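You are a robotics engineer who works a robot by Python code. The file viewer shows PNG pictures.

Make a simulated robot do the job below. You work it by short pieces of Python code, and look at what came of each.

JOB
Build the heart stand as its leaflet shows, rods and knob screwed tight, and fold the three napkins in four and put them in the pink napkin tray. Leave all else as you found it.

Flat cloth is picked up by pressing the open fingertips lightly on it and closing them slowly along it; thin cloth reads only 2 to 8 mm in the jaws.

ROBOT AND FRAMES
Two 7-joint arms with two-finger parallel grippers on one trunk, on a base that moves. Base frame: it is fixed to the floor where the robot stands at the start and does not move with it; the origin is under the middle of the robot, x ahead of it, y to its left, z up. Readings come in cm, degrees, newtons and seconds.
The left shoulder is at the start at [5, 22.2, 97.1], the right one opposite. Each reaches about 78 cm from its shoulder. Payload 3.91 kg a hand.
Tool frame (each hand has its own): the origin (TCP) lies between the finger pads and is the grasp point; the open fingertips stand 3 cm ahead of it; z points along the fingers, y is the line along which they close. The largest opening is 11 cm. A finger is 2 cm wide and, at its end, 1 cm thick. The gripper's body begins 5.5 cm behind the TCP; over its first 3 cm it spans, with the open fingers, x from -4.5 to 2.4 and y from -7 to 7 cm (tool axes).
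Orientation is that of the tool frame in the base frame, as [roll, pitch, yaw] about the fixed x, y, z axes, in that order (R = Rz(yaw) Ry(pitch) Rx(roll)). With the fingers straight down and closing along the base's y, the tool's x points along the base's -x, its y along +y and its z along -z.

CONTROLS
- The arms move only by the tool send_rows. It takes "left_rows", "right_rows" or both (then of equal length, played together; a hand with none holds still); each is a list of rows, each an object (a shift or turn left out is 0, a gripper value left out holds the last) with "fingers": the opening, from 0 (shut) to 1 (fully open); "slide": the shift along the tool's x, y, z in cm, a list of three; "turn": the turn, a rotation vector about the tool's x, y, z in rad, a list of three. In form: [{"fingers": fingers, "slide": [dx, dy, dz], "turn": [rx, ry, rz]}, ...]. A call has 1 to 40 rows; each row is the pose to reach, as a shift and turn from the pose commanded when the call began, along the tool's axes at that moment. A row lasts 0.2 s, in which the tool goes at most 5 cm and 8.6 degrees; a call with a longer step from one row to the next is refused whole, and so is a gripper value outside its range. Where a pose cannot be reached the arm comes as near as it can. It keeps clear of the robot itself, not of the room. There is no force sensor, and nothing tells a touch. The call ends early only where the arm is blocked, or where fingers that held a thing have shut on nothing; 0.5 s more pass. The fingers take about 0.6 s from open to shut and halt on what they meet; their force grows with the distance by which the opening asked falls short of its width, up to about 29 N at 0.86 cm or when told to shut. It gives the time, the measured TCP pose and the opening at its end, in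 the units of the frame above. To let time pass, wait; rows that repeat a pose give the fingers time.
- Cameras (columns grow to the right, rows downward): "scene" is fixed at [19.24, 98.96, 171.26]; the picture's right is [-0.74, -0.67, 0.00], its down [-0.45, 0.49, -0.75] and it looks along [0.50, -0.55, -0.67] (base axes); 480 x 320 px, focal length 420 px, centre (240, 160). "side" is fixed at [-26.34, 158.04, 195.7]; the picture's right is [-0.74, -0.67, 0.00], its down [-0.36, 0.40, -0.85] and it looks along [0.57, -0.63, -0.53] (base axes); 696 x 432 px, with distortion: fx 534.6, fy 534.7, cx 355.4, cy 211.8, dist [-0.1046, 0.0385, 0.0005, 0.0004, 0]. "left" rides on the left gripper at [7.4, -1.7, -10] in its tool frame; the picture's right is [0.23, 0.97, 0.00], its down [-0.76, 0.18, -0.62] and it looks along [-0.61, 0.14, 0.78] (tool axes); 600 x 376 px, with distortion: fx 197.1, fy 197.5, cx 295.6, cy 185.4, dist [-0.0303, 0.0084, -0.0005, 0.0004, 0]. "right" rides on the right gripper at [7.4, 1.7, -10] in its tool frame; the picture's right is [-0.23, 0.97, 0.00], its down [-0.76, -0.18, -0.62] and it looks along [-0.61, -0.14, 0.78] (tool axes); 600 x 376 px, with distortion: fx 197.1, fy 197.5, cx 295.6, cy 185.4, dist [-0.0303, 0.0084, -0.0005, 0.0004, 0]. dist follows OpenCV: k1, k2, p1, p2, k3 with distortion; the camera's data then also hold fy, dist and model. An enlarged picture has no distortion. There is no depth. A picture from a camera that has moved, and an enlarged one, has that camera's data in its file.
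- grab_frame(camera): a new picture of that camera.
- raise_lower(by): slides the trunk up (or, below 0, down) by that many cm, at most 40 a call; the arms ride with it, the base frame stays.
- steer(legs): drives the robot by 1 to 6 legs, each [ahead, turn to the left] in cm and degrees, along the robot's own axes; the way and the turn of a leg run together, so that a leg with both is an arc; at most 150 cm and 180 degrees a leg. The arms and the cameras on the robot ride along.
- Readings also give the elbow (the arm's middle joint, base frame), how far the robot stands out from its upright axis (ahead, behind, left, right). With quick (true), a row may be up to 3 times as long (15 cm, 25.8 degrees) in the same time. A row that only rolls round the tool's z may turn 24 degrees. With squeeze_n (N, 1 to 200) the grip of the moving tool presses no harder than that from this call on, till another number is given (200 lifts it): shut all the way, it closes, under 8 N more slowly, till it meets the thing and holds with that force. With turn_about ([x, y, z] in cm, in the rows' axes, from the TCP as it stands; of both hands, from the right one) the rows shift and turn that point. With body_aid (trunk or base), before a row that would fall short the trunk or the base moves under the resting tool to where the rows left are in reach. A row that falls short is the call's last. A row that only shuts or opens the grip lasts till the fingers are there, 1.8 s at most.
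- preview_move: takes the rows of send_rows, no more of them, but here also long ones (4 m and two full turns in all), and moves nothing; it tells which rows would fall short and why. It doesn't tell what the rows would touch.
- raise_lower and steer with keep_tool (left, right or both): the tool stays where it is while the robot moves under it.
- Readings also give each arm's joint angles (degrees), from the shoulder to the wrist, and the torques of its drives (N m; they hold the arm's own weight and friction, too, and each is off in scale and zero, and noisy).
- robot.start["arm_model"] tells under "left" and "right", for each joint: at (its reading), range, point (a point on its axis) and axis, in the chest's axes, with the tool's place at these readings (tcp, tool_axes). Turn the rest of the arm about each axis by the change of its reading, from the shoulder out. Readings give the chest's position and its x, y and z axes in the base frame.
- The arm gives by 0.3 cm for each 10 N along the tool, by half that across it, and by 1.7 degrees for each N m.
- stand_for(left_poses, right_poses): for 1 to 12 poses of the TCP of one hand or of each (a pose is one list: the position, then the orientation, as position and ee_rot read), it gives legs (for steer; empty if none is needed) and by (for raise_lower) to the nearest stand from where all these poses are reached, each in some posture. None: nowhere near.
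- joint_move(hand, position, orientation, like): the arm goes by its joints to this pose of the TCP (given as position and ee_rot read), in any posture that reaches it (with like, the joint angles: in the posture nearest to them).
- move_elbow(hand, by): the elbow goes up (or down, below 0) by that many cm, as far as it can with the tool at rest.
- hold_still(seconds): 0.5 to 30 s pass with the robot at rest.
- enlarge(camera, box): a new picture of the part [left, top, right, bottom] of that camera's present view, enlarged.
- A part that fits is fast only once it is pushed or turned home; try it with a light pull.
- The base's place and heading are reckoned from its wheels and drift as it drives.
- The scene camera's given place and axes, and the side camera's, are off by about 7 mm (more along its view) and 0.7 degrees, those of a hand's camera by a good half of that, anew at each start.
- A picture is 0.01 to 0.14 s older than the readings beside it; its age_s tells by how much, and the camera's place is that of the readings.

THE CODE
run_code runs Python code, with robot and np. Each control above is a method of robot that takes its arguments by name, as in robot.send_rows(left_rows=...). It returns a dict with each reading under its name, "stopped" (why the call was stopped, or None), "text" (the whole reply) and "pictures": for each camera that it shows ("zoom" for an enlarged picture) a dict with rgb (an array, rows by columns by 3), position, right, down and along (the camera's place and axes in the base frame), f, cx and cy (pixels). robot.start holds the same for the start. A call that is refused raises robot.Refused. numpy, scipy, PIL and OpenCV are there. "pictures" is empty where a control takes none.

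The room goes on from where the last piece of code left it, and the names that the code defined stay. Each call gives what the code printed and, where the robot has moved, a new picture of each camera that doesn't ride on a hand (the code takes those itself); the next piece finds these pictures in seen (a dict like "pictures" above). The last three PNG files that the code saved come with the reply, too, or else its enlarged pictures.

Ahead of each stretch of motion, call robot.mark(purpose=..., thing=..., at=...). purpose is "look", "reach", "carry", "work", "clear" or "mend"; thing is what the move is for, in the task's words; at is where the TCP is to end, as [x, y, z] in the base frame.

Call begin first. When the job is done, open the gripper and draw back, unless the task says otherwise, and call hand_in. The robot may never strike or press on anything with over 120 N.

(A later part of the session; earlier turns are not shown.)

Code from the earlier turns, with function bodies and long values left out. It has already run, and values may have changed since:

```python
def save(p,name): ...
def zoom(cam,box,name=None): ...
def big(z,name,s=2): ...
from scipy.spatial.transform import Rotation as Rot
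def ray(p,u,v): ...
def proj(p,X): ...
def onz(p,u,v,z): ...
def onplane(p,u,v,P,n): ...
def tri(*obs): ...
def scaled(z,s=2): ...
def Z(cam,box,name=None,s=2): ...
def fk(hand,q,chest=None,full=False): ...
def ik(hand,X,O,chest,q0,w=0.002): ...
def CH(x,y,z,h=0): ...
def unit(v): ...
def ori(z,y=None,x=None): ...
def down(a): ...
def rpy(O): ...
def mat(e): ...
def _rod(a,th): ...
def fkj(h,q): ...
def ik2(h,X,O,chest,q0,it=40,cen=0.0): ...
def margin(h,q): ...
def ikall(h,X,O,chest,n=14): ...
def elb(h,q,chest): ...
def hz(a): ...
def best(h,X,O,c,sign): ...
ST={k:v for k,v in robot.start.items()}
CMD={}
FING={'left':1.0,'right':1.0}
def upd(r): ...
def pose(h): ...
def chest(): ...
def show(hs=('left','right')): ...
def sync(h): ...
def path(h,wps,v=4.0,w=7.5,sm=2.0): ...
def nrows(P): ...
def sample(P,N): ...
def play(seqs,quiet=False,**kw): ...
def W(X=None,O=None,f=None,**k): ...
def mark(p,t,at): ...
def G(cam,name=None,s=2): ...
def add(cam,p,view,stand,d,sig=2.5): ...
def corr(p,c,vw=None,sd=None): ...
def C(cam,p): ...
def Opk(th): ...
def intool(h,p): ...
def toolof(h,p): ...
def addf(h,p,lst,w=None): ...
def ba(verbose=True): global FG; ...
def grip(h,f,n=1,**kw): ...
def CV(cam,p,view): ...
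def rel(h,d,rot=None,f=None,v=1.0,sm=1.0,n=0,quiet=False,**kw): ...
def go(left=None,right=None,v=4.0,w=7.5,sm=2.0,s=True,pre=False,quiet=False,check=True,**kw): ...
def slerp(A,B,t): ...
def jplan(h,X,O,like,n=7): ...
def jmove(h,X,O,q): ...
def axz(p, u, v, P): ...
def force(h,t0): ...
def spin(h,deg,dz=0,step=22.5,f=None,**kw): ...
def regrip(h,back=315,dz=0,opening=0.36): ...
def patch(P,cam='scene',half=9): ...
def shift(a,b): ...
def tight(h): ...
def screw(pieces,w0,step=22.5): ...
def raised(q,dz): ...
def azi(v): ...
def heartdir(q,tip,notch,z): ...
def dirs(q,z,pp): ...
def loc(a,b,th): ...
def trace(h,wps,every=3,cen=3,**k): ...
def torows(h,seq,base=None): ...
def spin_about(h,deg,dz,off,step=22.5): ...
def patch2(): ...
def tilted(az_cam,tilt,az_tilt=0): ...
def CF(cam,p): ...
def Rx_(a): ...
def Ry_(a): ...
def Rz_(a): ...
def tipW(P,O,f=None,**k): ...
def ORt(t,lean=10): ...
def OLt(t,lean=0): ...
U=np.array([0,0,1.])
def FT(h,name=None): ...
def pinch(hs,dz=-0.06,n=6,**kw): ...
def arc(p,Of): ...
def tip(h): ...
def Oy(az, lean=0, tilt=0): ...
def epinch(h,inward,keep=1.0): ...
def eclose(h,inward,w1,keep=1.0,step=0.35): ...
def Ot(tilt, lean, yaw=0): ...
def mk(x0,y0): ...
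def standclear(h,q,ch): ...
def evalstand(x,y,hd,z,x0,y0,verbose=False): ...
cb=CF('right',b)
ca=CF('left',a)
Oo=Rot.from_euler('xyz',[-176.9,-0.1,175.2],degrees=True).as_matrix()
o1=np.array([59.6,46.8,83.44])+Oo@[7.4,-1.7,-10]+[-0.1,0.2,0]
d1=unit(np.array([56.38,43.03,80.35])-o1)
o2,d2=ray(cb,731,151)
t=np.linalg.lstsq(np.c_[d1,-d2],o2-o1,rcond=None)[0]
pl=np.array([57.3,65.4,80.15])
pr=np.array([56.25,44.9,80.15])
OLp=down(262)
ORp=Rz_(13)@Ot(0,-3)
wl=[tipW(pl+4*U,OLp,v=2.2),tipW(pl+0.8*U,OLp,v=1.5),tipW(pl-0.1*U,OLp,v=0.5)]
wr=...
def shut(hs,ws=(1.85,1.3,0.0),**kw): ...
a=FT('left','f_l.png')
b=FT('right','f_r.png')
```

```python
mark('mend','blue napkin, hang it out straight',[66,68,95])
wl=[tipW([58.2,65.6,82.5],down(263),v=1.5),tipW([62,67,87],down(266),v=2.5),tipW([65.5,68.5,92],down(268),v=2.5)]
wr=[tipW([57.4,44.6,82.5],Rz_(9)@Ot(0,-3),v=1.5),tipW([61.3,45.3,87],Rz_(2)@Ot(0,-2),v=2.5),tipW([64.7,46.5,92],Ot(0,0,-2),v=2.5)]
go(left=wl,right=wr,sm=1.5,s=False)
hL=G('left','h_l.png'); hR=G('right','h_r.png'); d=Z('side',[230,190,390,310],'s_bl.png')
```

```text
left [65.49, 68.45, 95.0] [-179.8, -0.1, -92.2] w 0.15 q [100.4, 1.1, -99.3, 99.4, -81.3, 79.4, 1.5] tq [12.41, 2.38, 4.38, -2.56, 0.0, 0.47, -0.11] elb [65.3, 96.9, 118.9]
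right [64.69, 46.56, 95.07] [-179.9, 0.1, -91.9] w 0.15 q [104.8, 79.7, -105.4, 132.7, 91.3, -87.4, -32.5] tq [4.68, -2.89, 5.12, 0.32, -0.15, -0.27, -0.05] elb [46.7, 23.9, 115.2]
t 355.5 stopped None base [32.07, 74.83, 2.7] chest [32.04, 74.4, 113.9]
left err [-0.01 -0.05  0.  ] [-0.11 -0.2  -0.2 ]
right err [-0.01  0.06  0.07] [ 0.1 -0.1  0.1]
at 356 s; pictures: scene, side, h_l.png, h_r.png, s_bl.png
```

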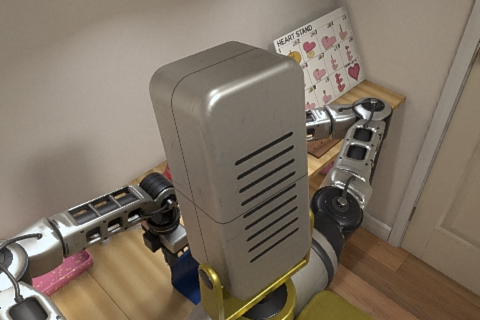

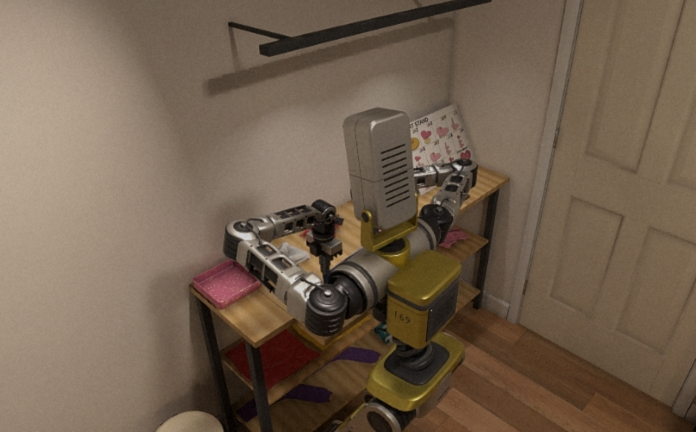

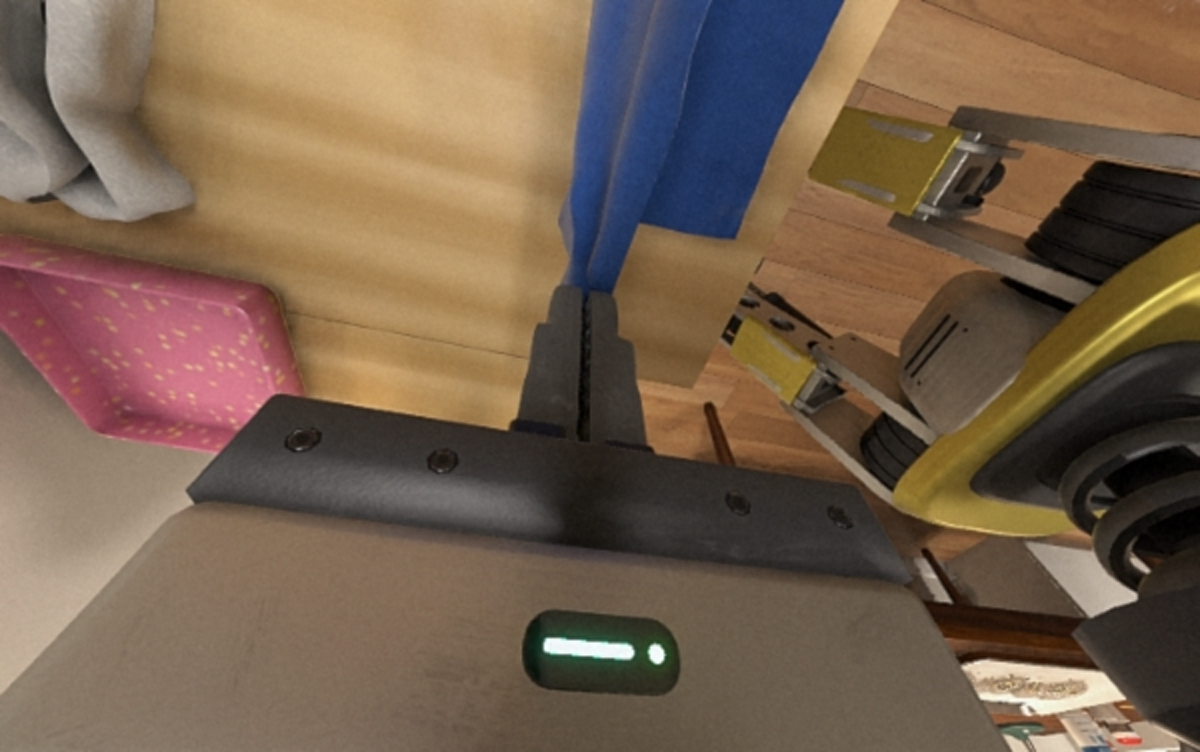

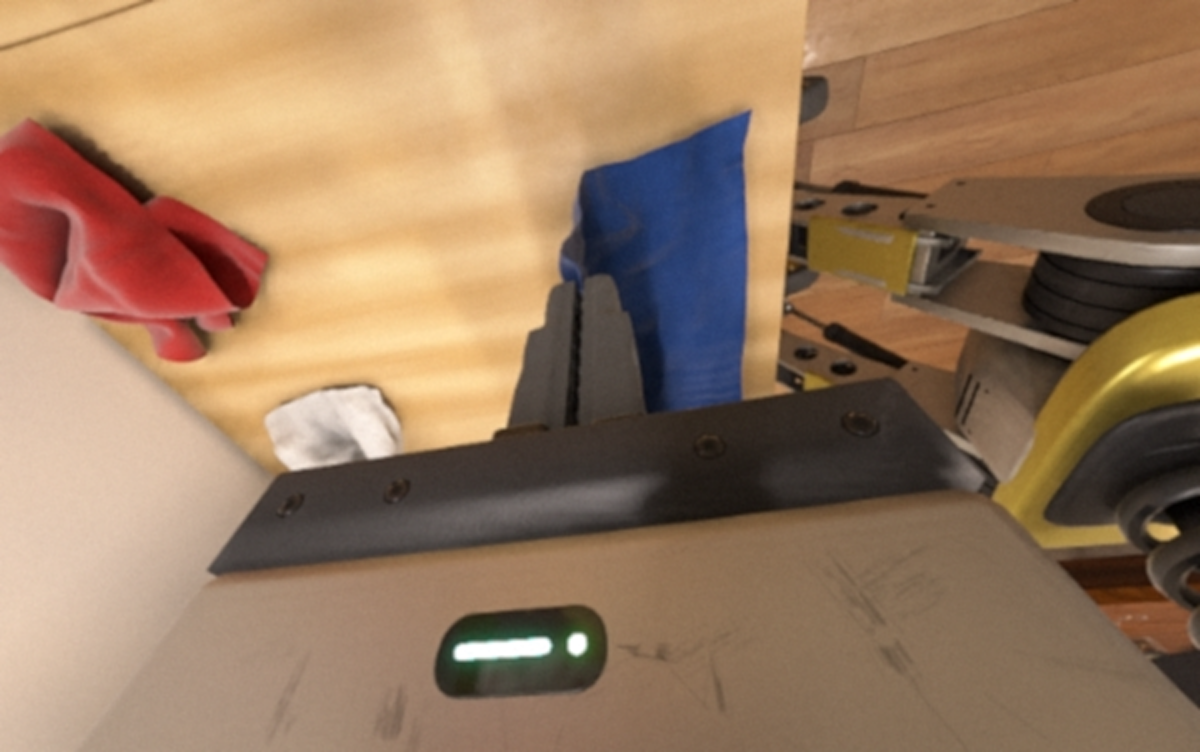

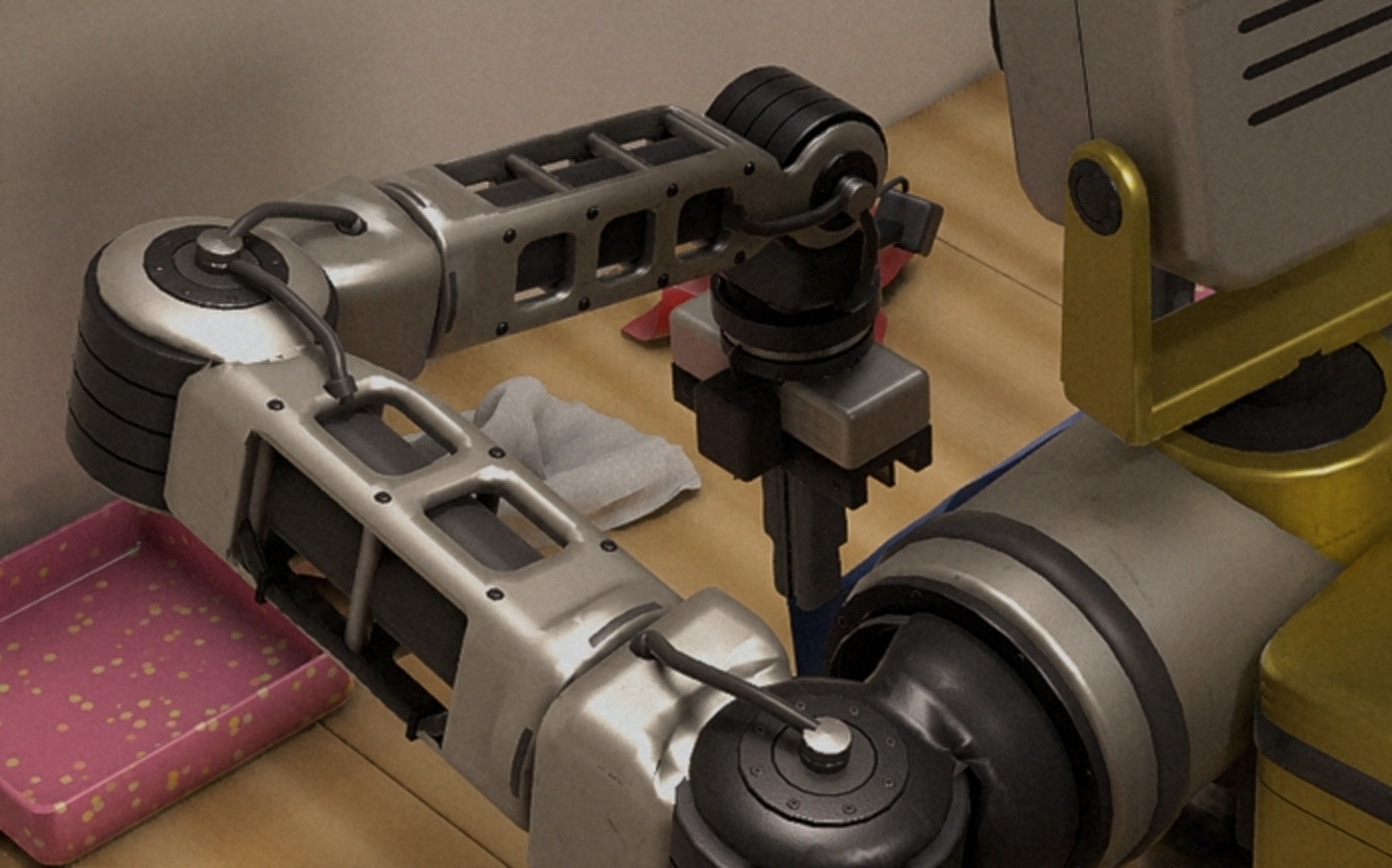

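```python
wl=[tipW([65.5,71,99],down(269),v=3),tipW([63,75,104],down(270),v=3),tipW([60.5,77.1,104],down(270),v=2)]
wr=[tipW([65,48.8,99],Ot(0,0,-1),v=3),tipW([63,52.7,104],Ot(0,0),v=3),tipW([60.5,54.8,104],Ot(0,0),v=2)]
mark('mend','blue napkin, hang it out straight',[60.5,77,107])
go(left=wl,right=wr,sm=2,s=False)
hL=G('left','h_l.png'); hR=G('right','h_r.png'); d=Z('scene',[120,190,260,320],'s_bl.png')
```

```text
left [60.52, 77.02, 107.1] [-179.8, -0.1, -89.9] w 0.15 q [113.8, 18.9, -86.5, 117.4, -65.1, 89.3, 6.4] tq [10.54, 2.38, 3.42, -3.41, 0.04, 0.94, -0.12] elb [61.8, 105.9, 125.6]
right [60.51, 54.81, 107.08] [179.8, 0.0, -89.9] w 0.15 q [120.6, 63.2, -92.2, 136.0, 117.9, -97.4, -12.8] tq [5.77, -3.48, 4.41, -2.21, -0.02, -0.67, -0.04] elb [52.5, 27.5, 121.5]
t 357.8 stopped None base [32.07, 74.83, 2.7] chest [32.04, 74.39, 113.83]
left err [ 0.02 -0.08  0.1 ] [-0.1 -0.2  0.1]
right err [0.01 0.01 0.08] [-0.   0.2  0.1]
at 360 s; pictures: scene, side, h_l.png, h_r.png, s_bl.png
```

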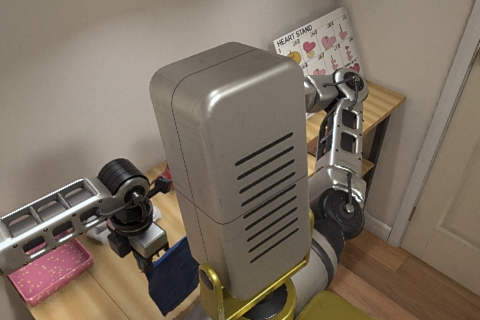

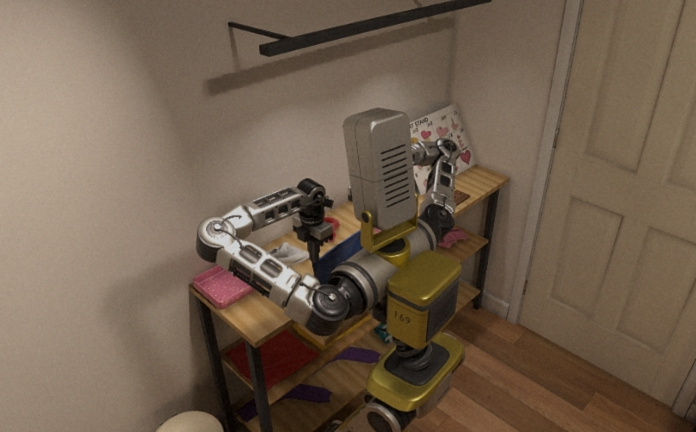

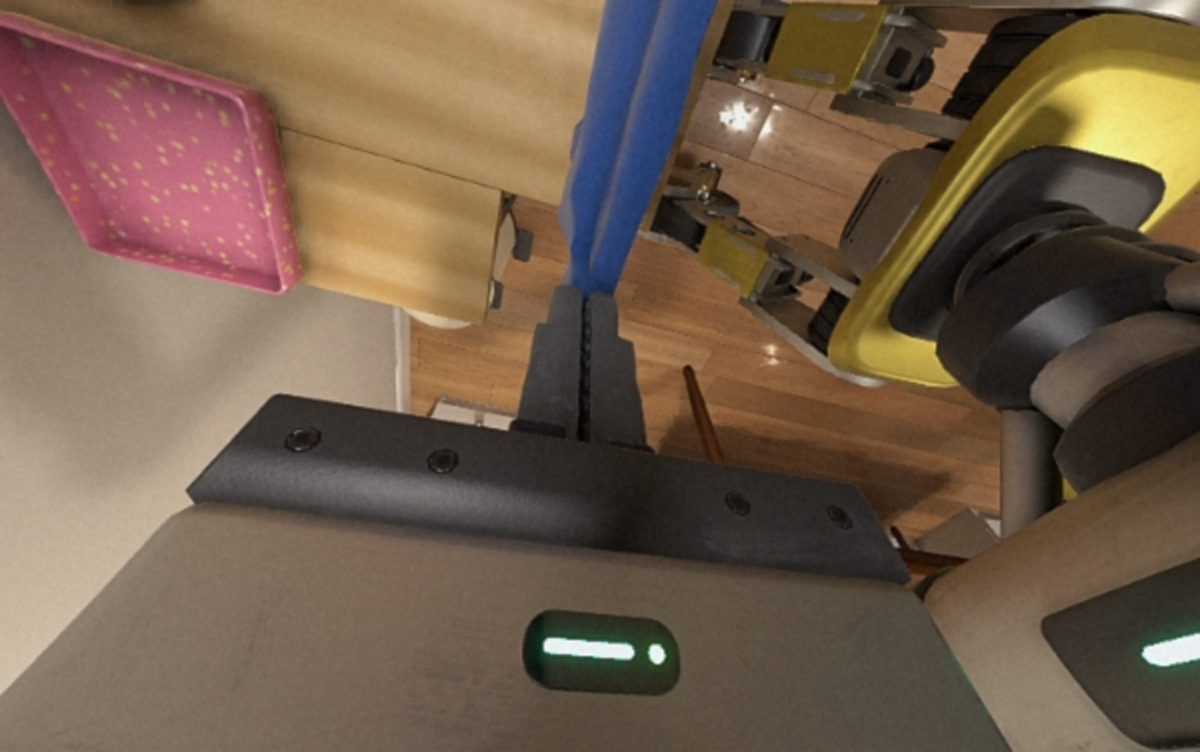

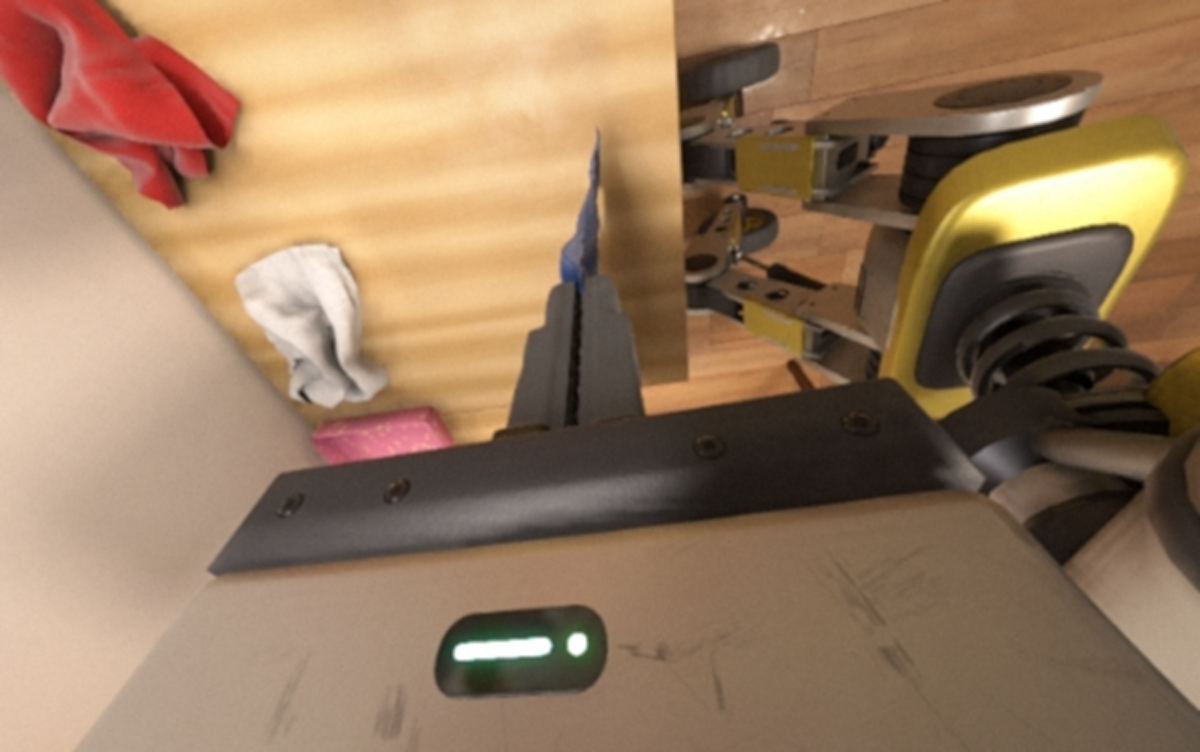

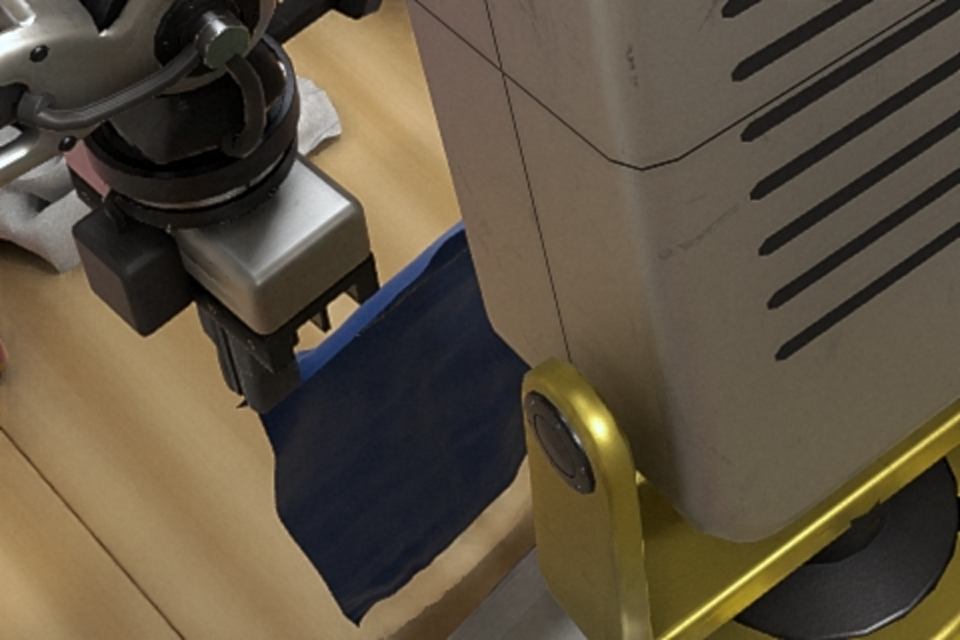

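```python
cs=CF('scene',d); cr=CF('right',hR)
def onx(p,u,v,x): o,dd=ray(p,u,v); return o+dd*(x-o[0])/dd[0]
def ony(p,u,v,y): o,dd=ray(p,u,v); return o+dd*(y-o[1])/dd[1]
print(onx(cs,358,624,60.3),ony(cs,358,624,78.3)); print(ony(cr,598,128,53.5),onz(cr,598,128,81.3),onz(cr,598,128,82.3))
print('tipL in scene',proj(cs,tip('left')))
cl=CF('left',hL)
for n,(u,v) in {'tray nr':(262,92),'tray nl':(288,294),'tray fl':(88,247),'tray fr':(0,20)}.items(): print(n,onz(cl,u,v,83.4).round(2))
```

```text
[60.3  75.57 84.79] [54.98 78.3  95.49]
[59.3  53.5  68.53] [59.14 51.99 81.3 ] [59.12 51.87 82.3 ]
tipL in scene [259.88 392.98]
tray nr [84.61 76.7  83.4 ]
tray nl [86.5  93.77 83.4 ]
tray fl [103.33  92.95  83.4 ]
tray fr [99.96 76.74 83.4 ]
at 360 s; pictures: none, as the robot has not moved
```

```python
mark('work','blue napkin, first fold',[73,77,93])
def pair(x,z,yl,yr,Ol,Or,**k): return tipW([x,yl,z],Ol,**k),tipW([x,yr,z],Or,**k)
P=[pair(63,103,77.1,55,down(270),Ot(0,0),v=1.5),pair(75,91.5,77.1,55,down(270),Ot(0,0),v=2.2)]
go(left=[p[0] for p in P],right=[p[1] for p in P],sm=1.5,s=False)
hL=G('left','h_l.png'); hR=G('right','h_r.png'); d=Z('scene',[120,190,260,320],'s_bl.png')
```

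```text
left [75.01, 77.08, 94.46] [-179.9, -0.1, -89.9] w 0.15 q [97.1, 14.5, -99.5, 91.4, -83.3, 82.0, -16.8] tq [13.61, 1.47, 4.15, -1.98, -0.24, 0.48, -0.03] elb [64.7, 103.8, 117.2]
right [75.07, 55.02, 94.43] [179.7, -0.1, -89.9] w 0.15 q [100.1, 51.6, -103.5, 109.5, 94.3, -83.0, -30.3] tq [9.6, -1.39, 5.75, -0.45, -0.26, -0.38, 0.03] elb [59.0, 31.4, 116.9]
t 362.4 stopped None base [32.07, 74.83, 2.7] chest [32.04, 74.4, 113.87]
left err [ 0.01 -0.02 -0.04] [-0.1 -0.1  0.1]
right err [ 0.07  0.02 -0.07] [-0.1  0.3  0.1]
at 363 s; pictures: scene, side, h_l.png, h_r.png, s_bl.png
```

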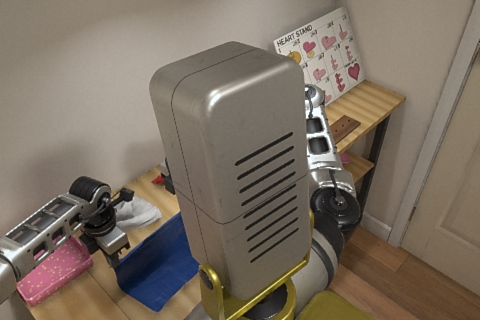

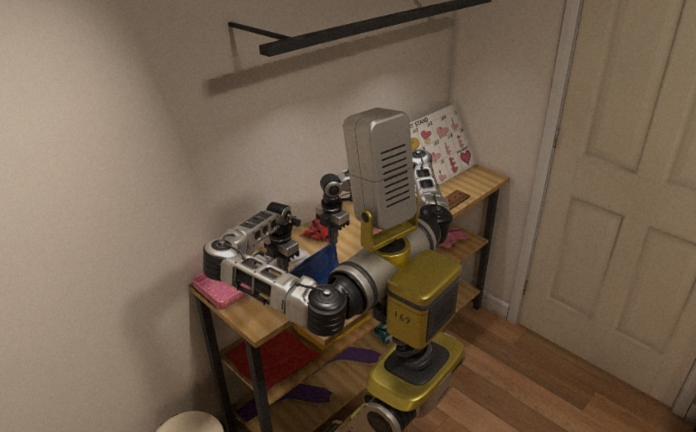

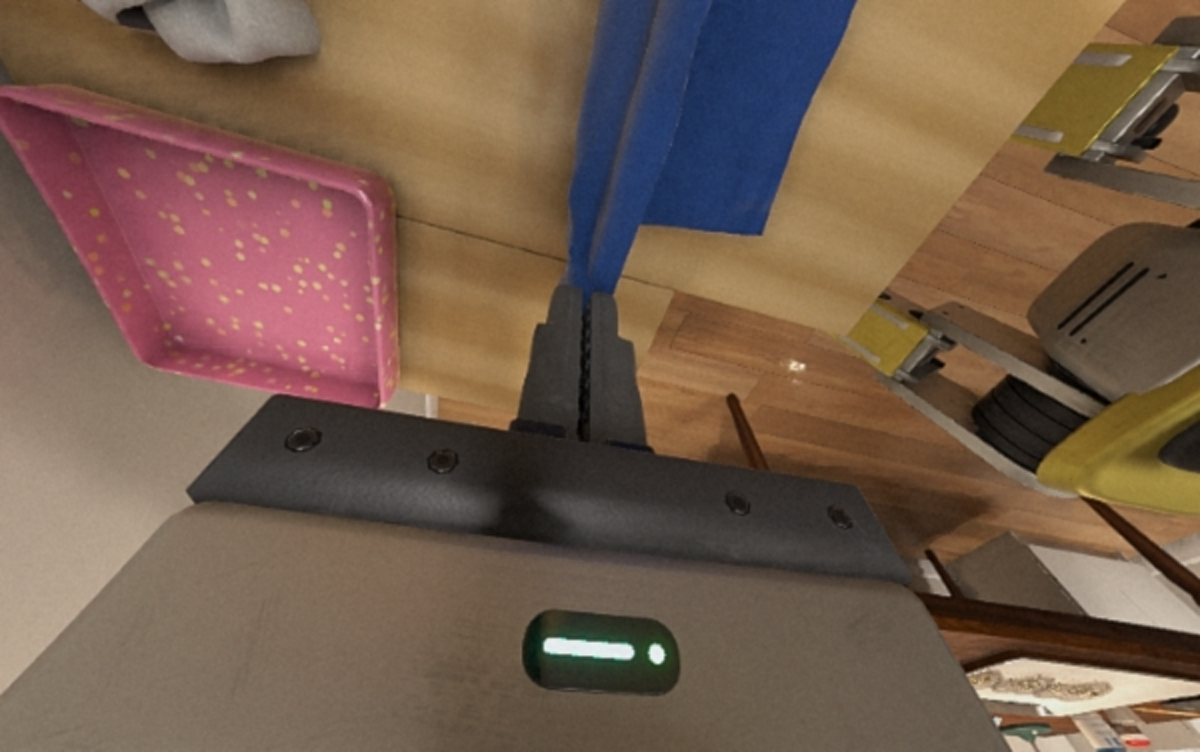

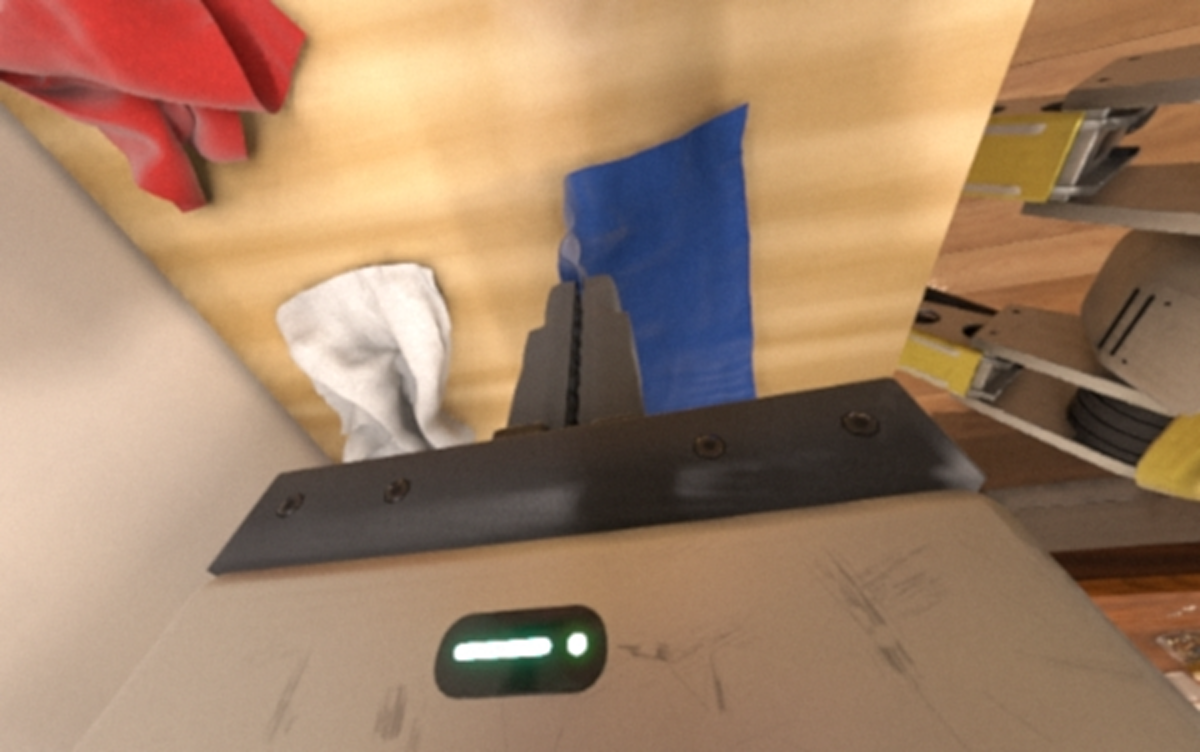

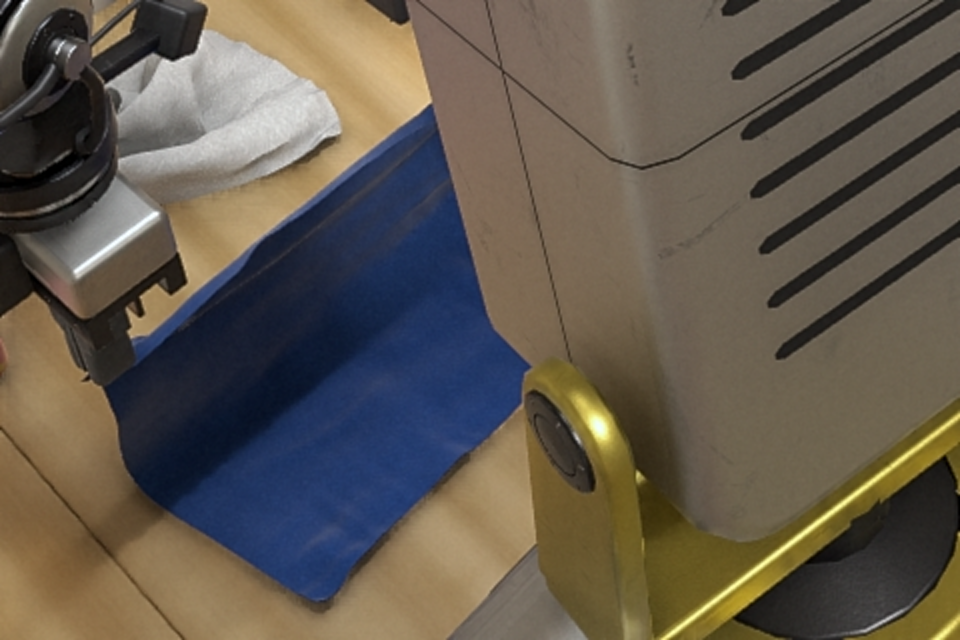

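```python
cl=CF('left',hL); cr=CF('right',hR); cs=CF('scene',d)
for n,(u,v) in {'bl':(762,235),'ls':(640,226),'e1':(805,112),'e2':(856,0)}.items(): print('L',n,onz(cl,u,v,80.35).round(2))
for n,(u,v) in {'br':(748,103),'rs':(660,146),'rs2':(568,175),'e':(753,400),'e2':(745,200)}.items(): print('R',n,onz(cr,u,v,80.35).round(2))
for n,(u,v) in {'bl':(322,602),'ls':(165,508),'e':(470,450)}.items(): print('S',n,onz(cs,u,v,80.35).round(2))
for n,(u,v) in {'nr':(388,180),'nl':(388,405),'fl':(143,362),'fr':(-5,90)}.items(): print('tray',n,onz(cl,u,v,83.4).round(2))
a=FT('left','f_l.png'); b=FT('right','f_r.png'); t_l=Z('left',[0,20,220,220],'t_l.png')
```

```text
L bl [63.95 75.31 80.35]
L ls [71.58 76.63 80.35]
L e1 [64.98 68.79 80.35]
L e2 [65.14 64.33 80.35]
R br [65.68 51.37 80.35]
R rs [70.38 52.37 80.35]
R rs2 [75.67 52.68 80.35]
R e [64.89 72.93 80.35]
R e2 [65.79 56.28 80.35]
S bl [64.6  74.86 80.35]
S ls [74.07 76.88 80.35]
S e [65.44 64.76 80.35]
tray nr [85.34 76.48 83.4 ]
tray nl [86.57 93.03 83.4 ]
tray fl [103.32  92.89  83.4 ]
tray fr [102.25  76.76  83.4 ]
at 363 s; pictures: f_l.png, f_r.png, t_l.png
```

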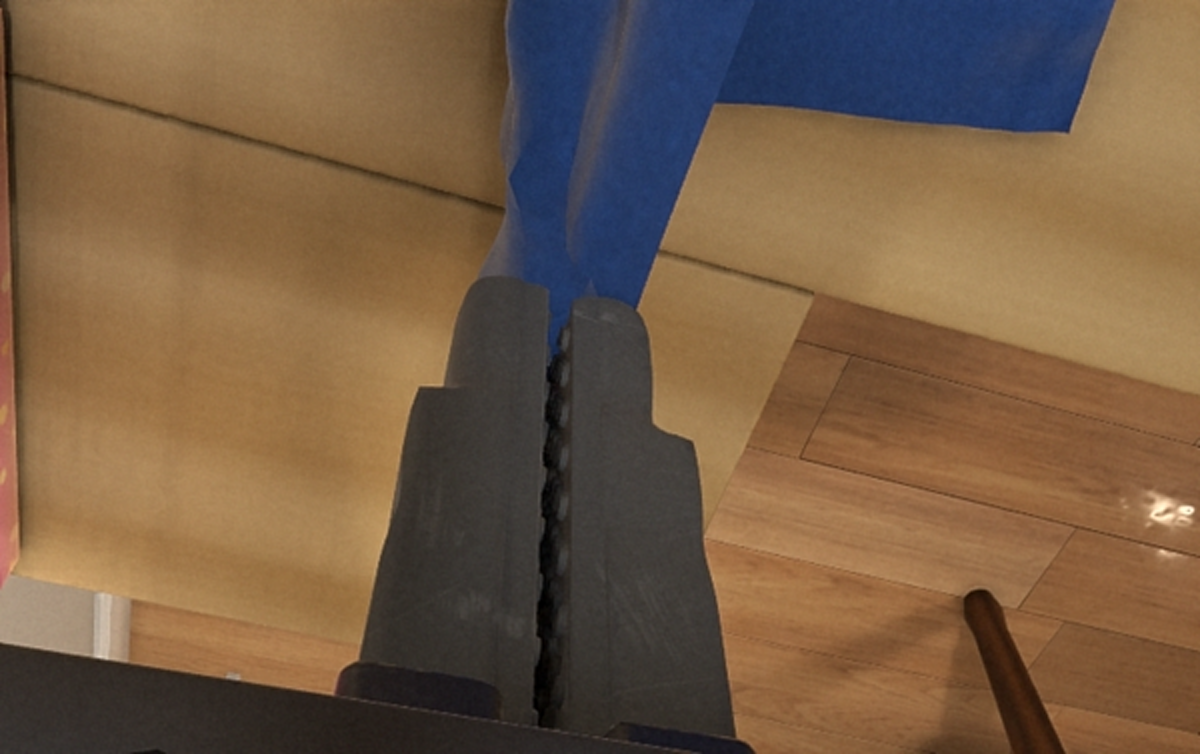

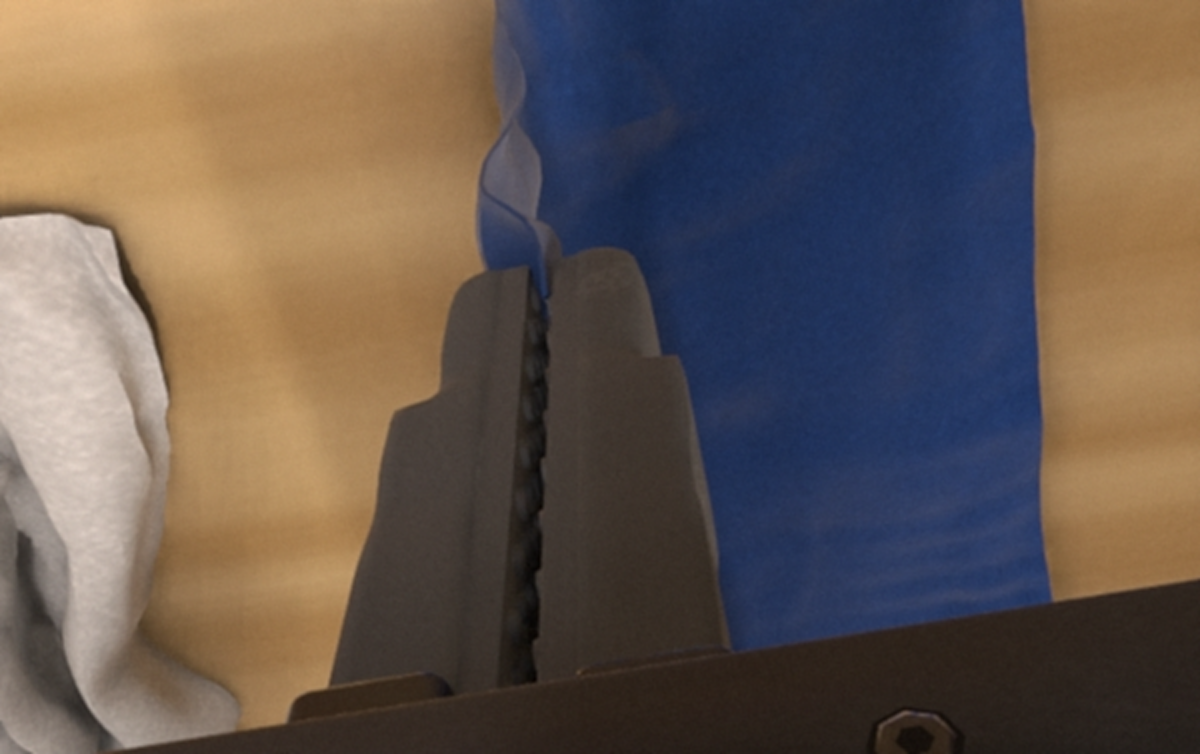

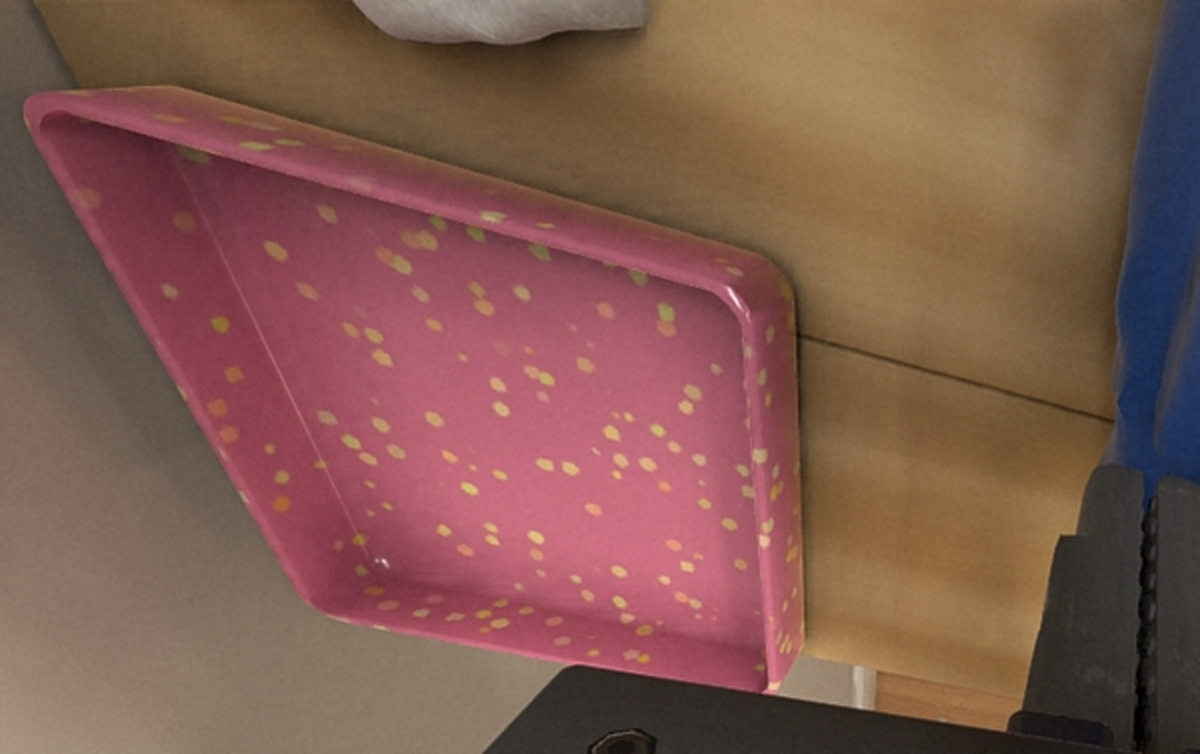

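```python
mark('mend','blue napkin, lay it nearer',[71,79,93])
Ob=Ot(-8,0)
P=[pair(66,101.5,77.6,55.5,Ob,Ob,v=3.5),pair(61,104.3,78.8,56.7,Ob,Ob,v=3),pair(57.8,103.6,79,56.9,Ob,Ob,v=2),pair(59.2,102.2,79,56.9,Ob,Ob,v=1.5),pair(72.3,89.6,79,56.9,Ot(0,0),Ot(0,0),v=2.2)]
go(left=[p[0] for p in P],right=[p[1] for p in P],sm=1.5,s=False)
hL=G('left','h_l.png'); hR=G('right','h_r.png'); d=Z('scene',[120,190,260,320],'s_bl.png')
```

```text
left [72.33, 78.99, 92.59] [-180.0, 0.0, -90.0] w 0.15 q [96.1, 19.2, -101.4, 100.3, -85.9, 79.7, -12.8] tq [13.08, 1.99, 4.49, -1.79, -0.07, 0.5, -0.04] elb [64.1, 106.2, 116.6]
right [72.31, 56.88, 92.57] [179.9, 0.2, -89.9] w 0.15 q [98.5, 51.1, -104.9, 115.7, 91.5, -80.2, -23.5] tq [9.85, -0.59, 5.41, -0.11, -0.02, -0.44, 0.05] elb [59.3, 31.5, 116.4]
t 367.0 stopped None base [32.07, 74.83, 2.7] chest [32.04, 74.4, 113.9]
left err [ 0.03 -0.01 -0.01] [-0. -0.  0.]
right err [ 0.01 -0.02 -0.03] [0.2 0.1 0.1]
at 367 s; pictures: scene, side, h_l.png, h_r.png, s_bl.png
```

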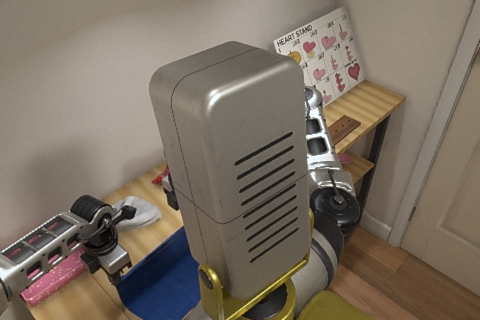

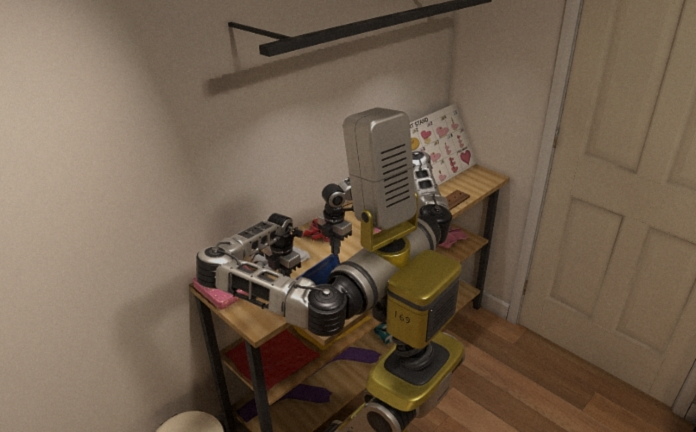

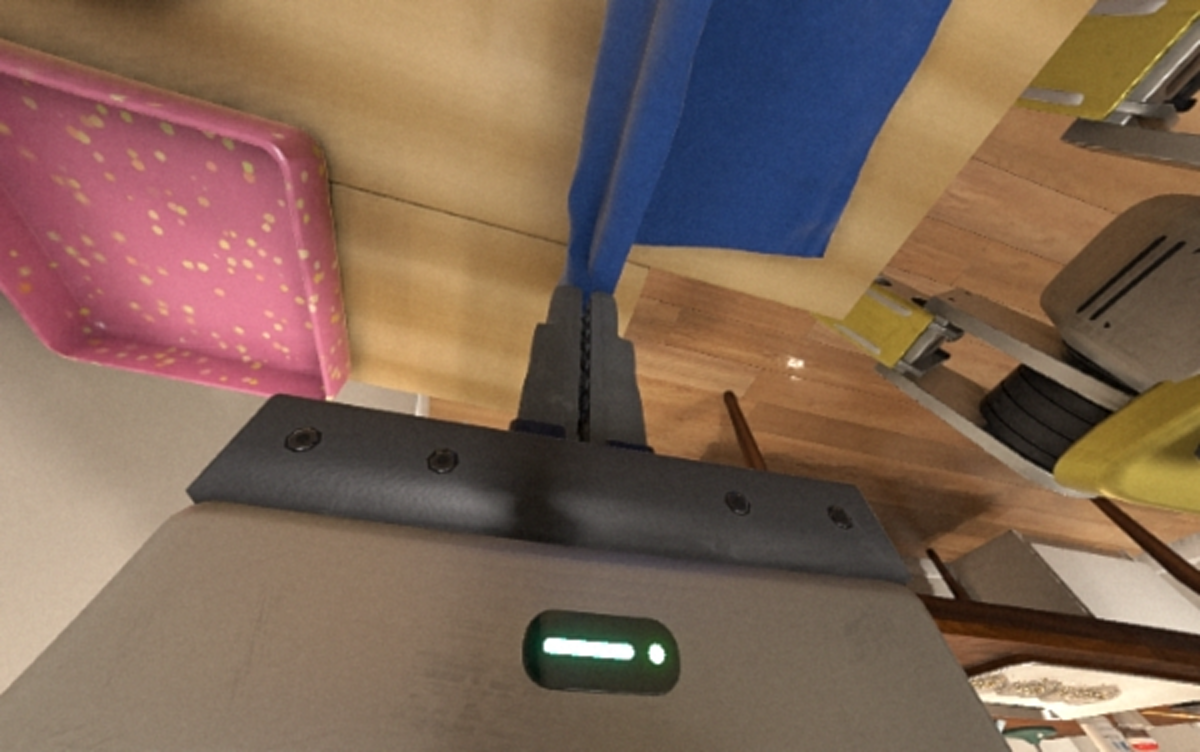

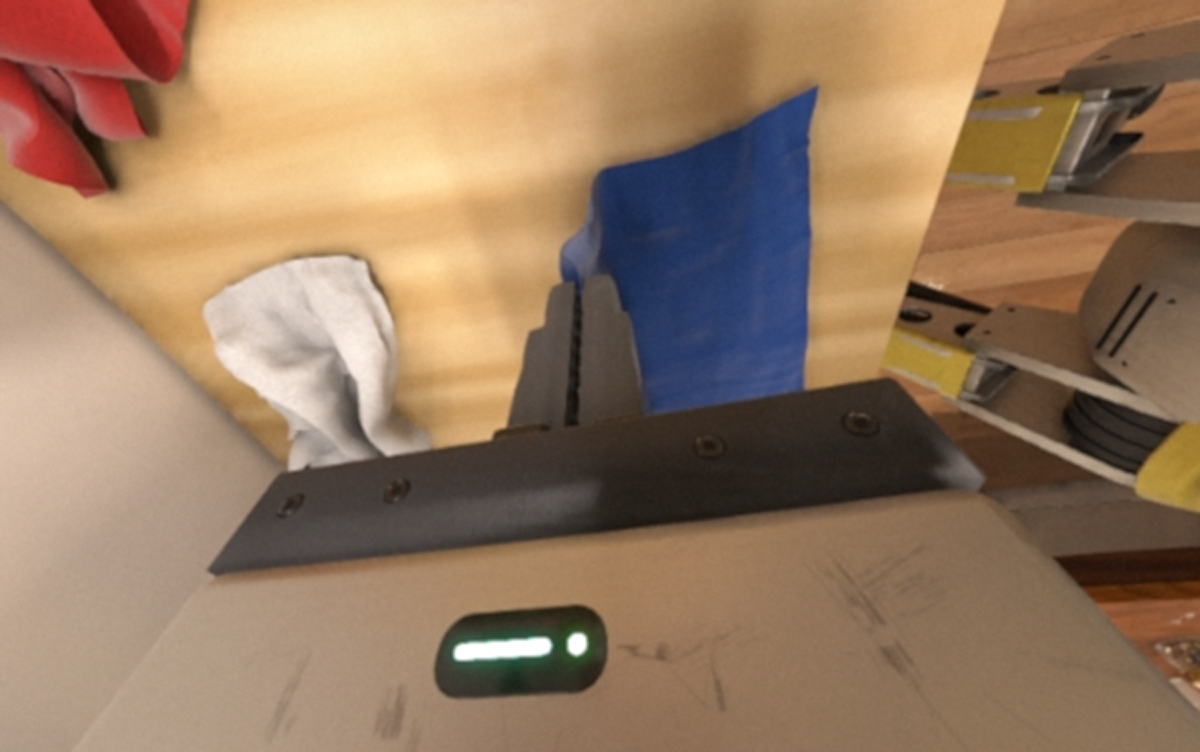

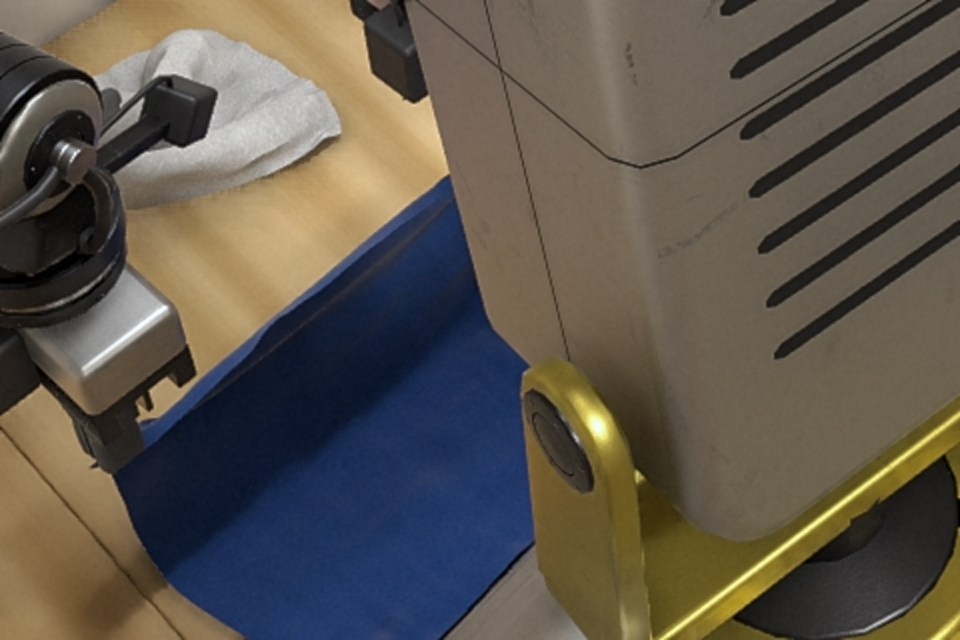

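```python
cl=CF('left',hL); cr=CF('right',hR)
for n,(u,v) in {'bl':(824,257),'ls':(636,245),'e1':(880,130),'e2':(951,0)}.items(): print('L',n,onz(cl,u,v,80.35).round(2))
for n,(u,v) in {'br':(818,86),'rs':(700,144),'rs2':(603,170),'e':(803,390),'e2':(810,220)}.items(): print('R',n,onz(cr,u,v,80.35).round(2))
```

```text
L bl [57.84 77.11 80.35]
L ls [69.12 79.12 80.35]
L e1 [59.02 70.53 80.35]
L e2 [59.32 65.7  80.35]
R br [60.34 53.02 80.35]
R rs [65.89 54.28 80.35]
R rs2 [70.91 54.41 80.35]
R e [59.03 72.74 80.35]
R e2 [60.02 59.43 80.35]
at 367 s; pictures: none, as the robot has not moved
```

```python
mark('work','blue napkin, first fold',[61,76.4,84])
Of=Ot(15,0,5)
wl=[tipW([67,77.7,85.6],Ot(7,0,3),v=2.2),tipW([62.6,76.6,81.8],Of,v=2),tipW([61.9,76.4,80.9],Of,v=1)]
wr=[tipW([68.1,55.9,85.6],Ot(7,0,3),v=2.2),tipW([64.6,54.95,81.8],Of,v=2),tipW([64.0,54.8,80.9],Of,v=1)]
go(left=wl,right=wr,sm=1.5,s=False)
hL=G('left','h_l.png'); hR=Z('right',[200,70,400,230],'h_r.png'); d=Z('scene',[120,190,260,320],'s_bl.png')
```

```text
left [61.2, 76.35, 83.83] [-165.0, -0.1, -85.1] w 0.15 q [89.0, 9.3, -114.6, 123.1, -118.5, 77.7, 32.5] tq [10.63, 0.34, 3.94, -0.57, -0.19, 0.11, -0.13] elb [65.4, 101.3, 112.5]
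right [63.22, 54.7, 83.8] [-165.0, 0.0, -85.1] w 0.15 q [86.9, 63.2, -119.1, 140.9, 47.5, -69.8, -4.3] tq [6.08, 0.11, 4.14, 2.31, -0.17, -0.03, -0.07] elb [54.3, 27.5, 112.1]
t 369.3 stopped None base [32.07, 74.83, 2.7] chest [32.04, 74.39, 113.85]
left err [0.07 0.02 0.03] [-0.1  -0.01 -0.1 ]
right err [-0.01 -0.03  0.  ] [ 0.  -0.  -0.1]
at 369 s; pictures: scene, side, h_l.png, h_r.png, s_bl.png
```

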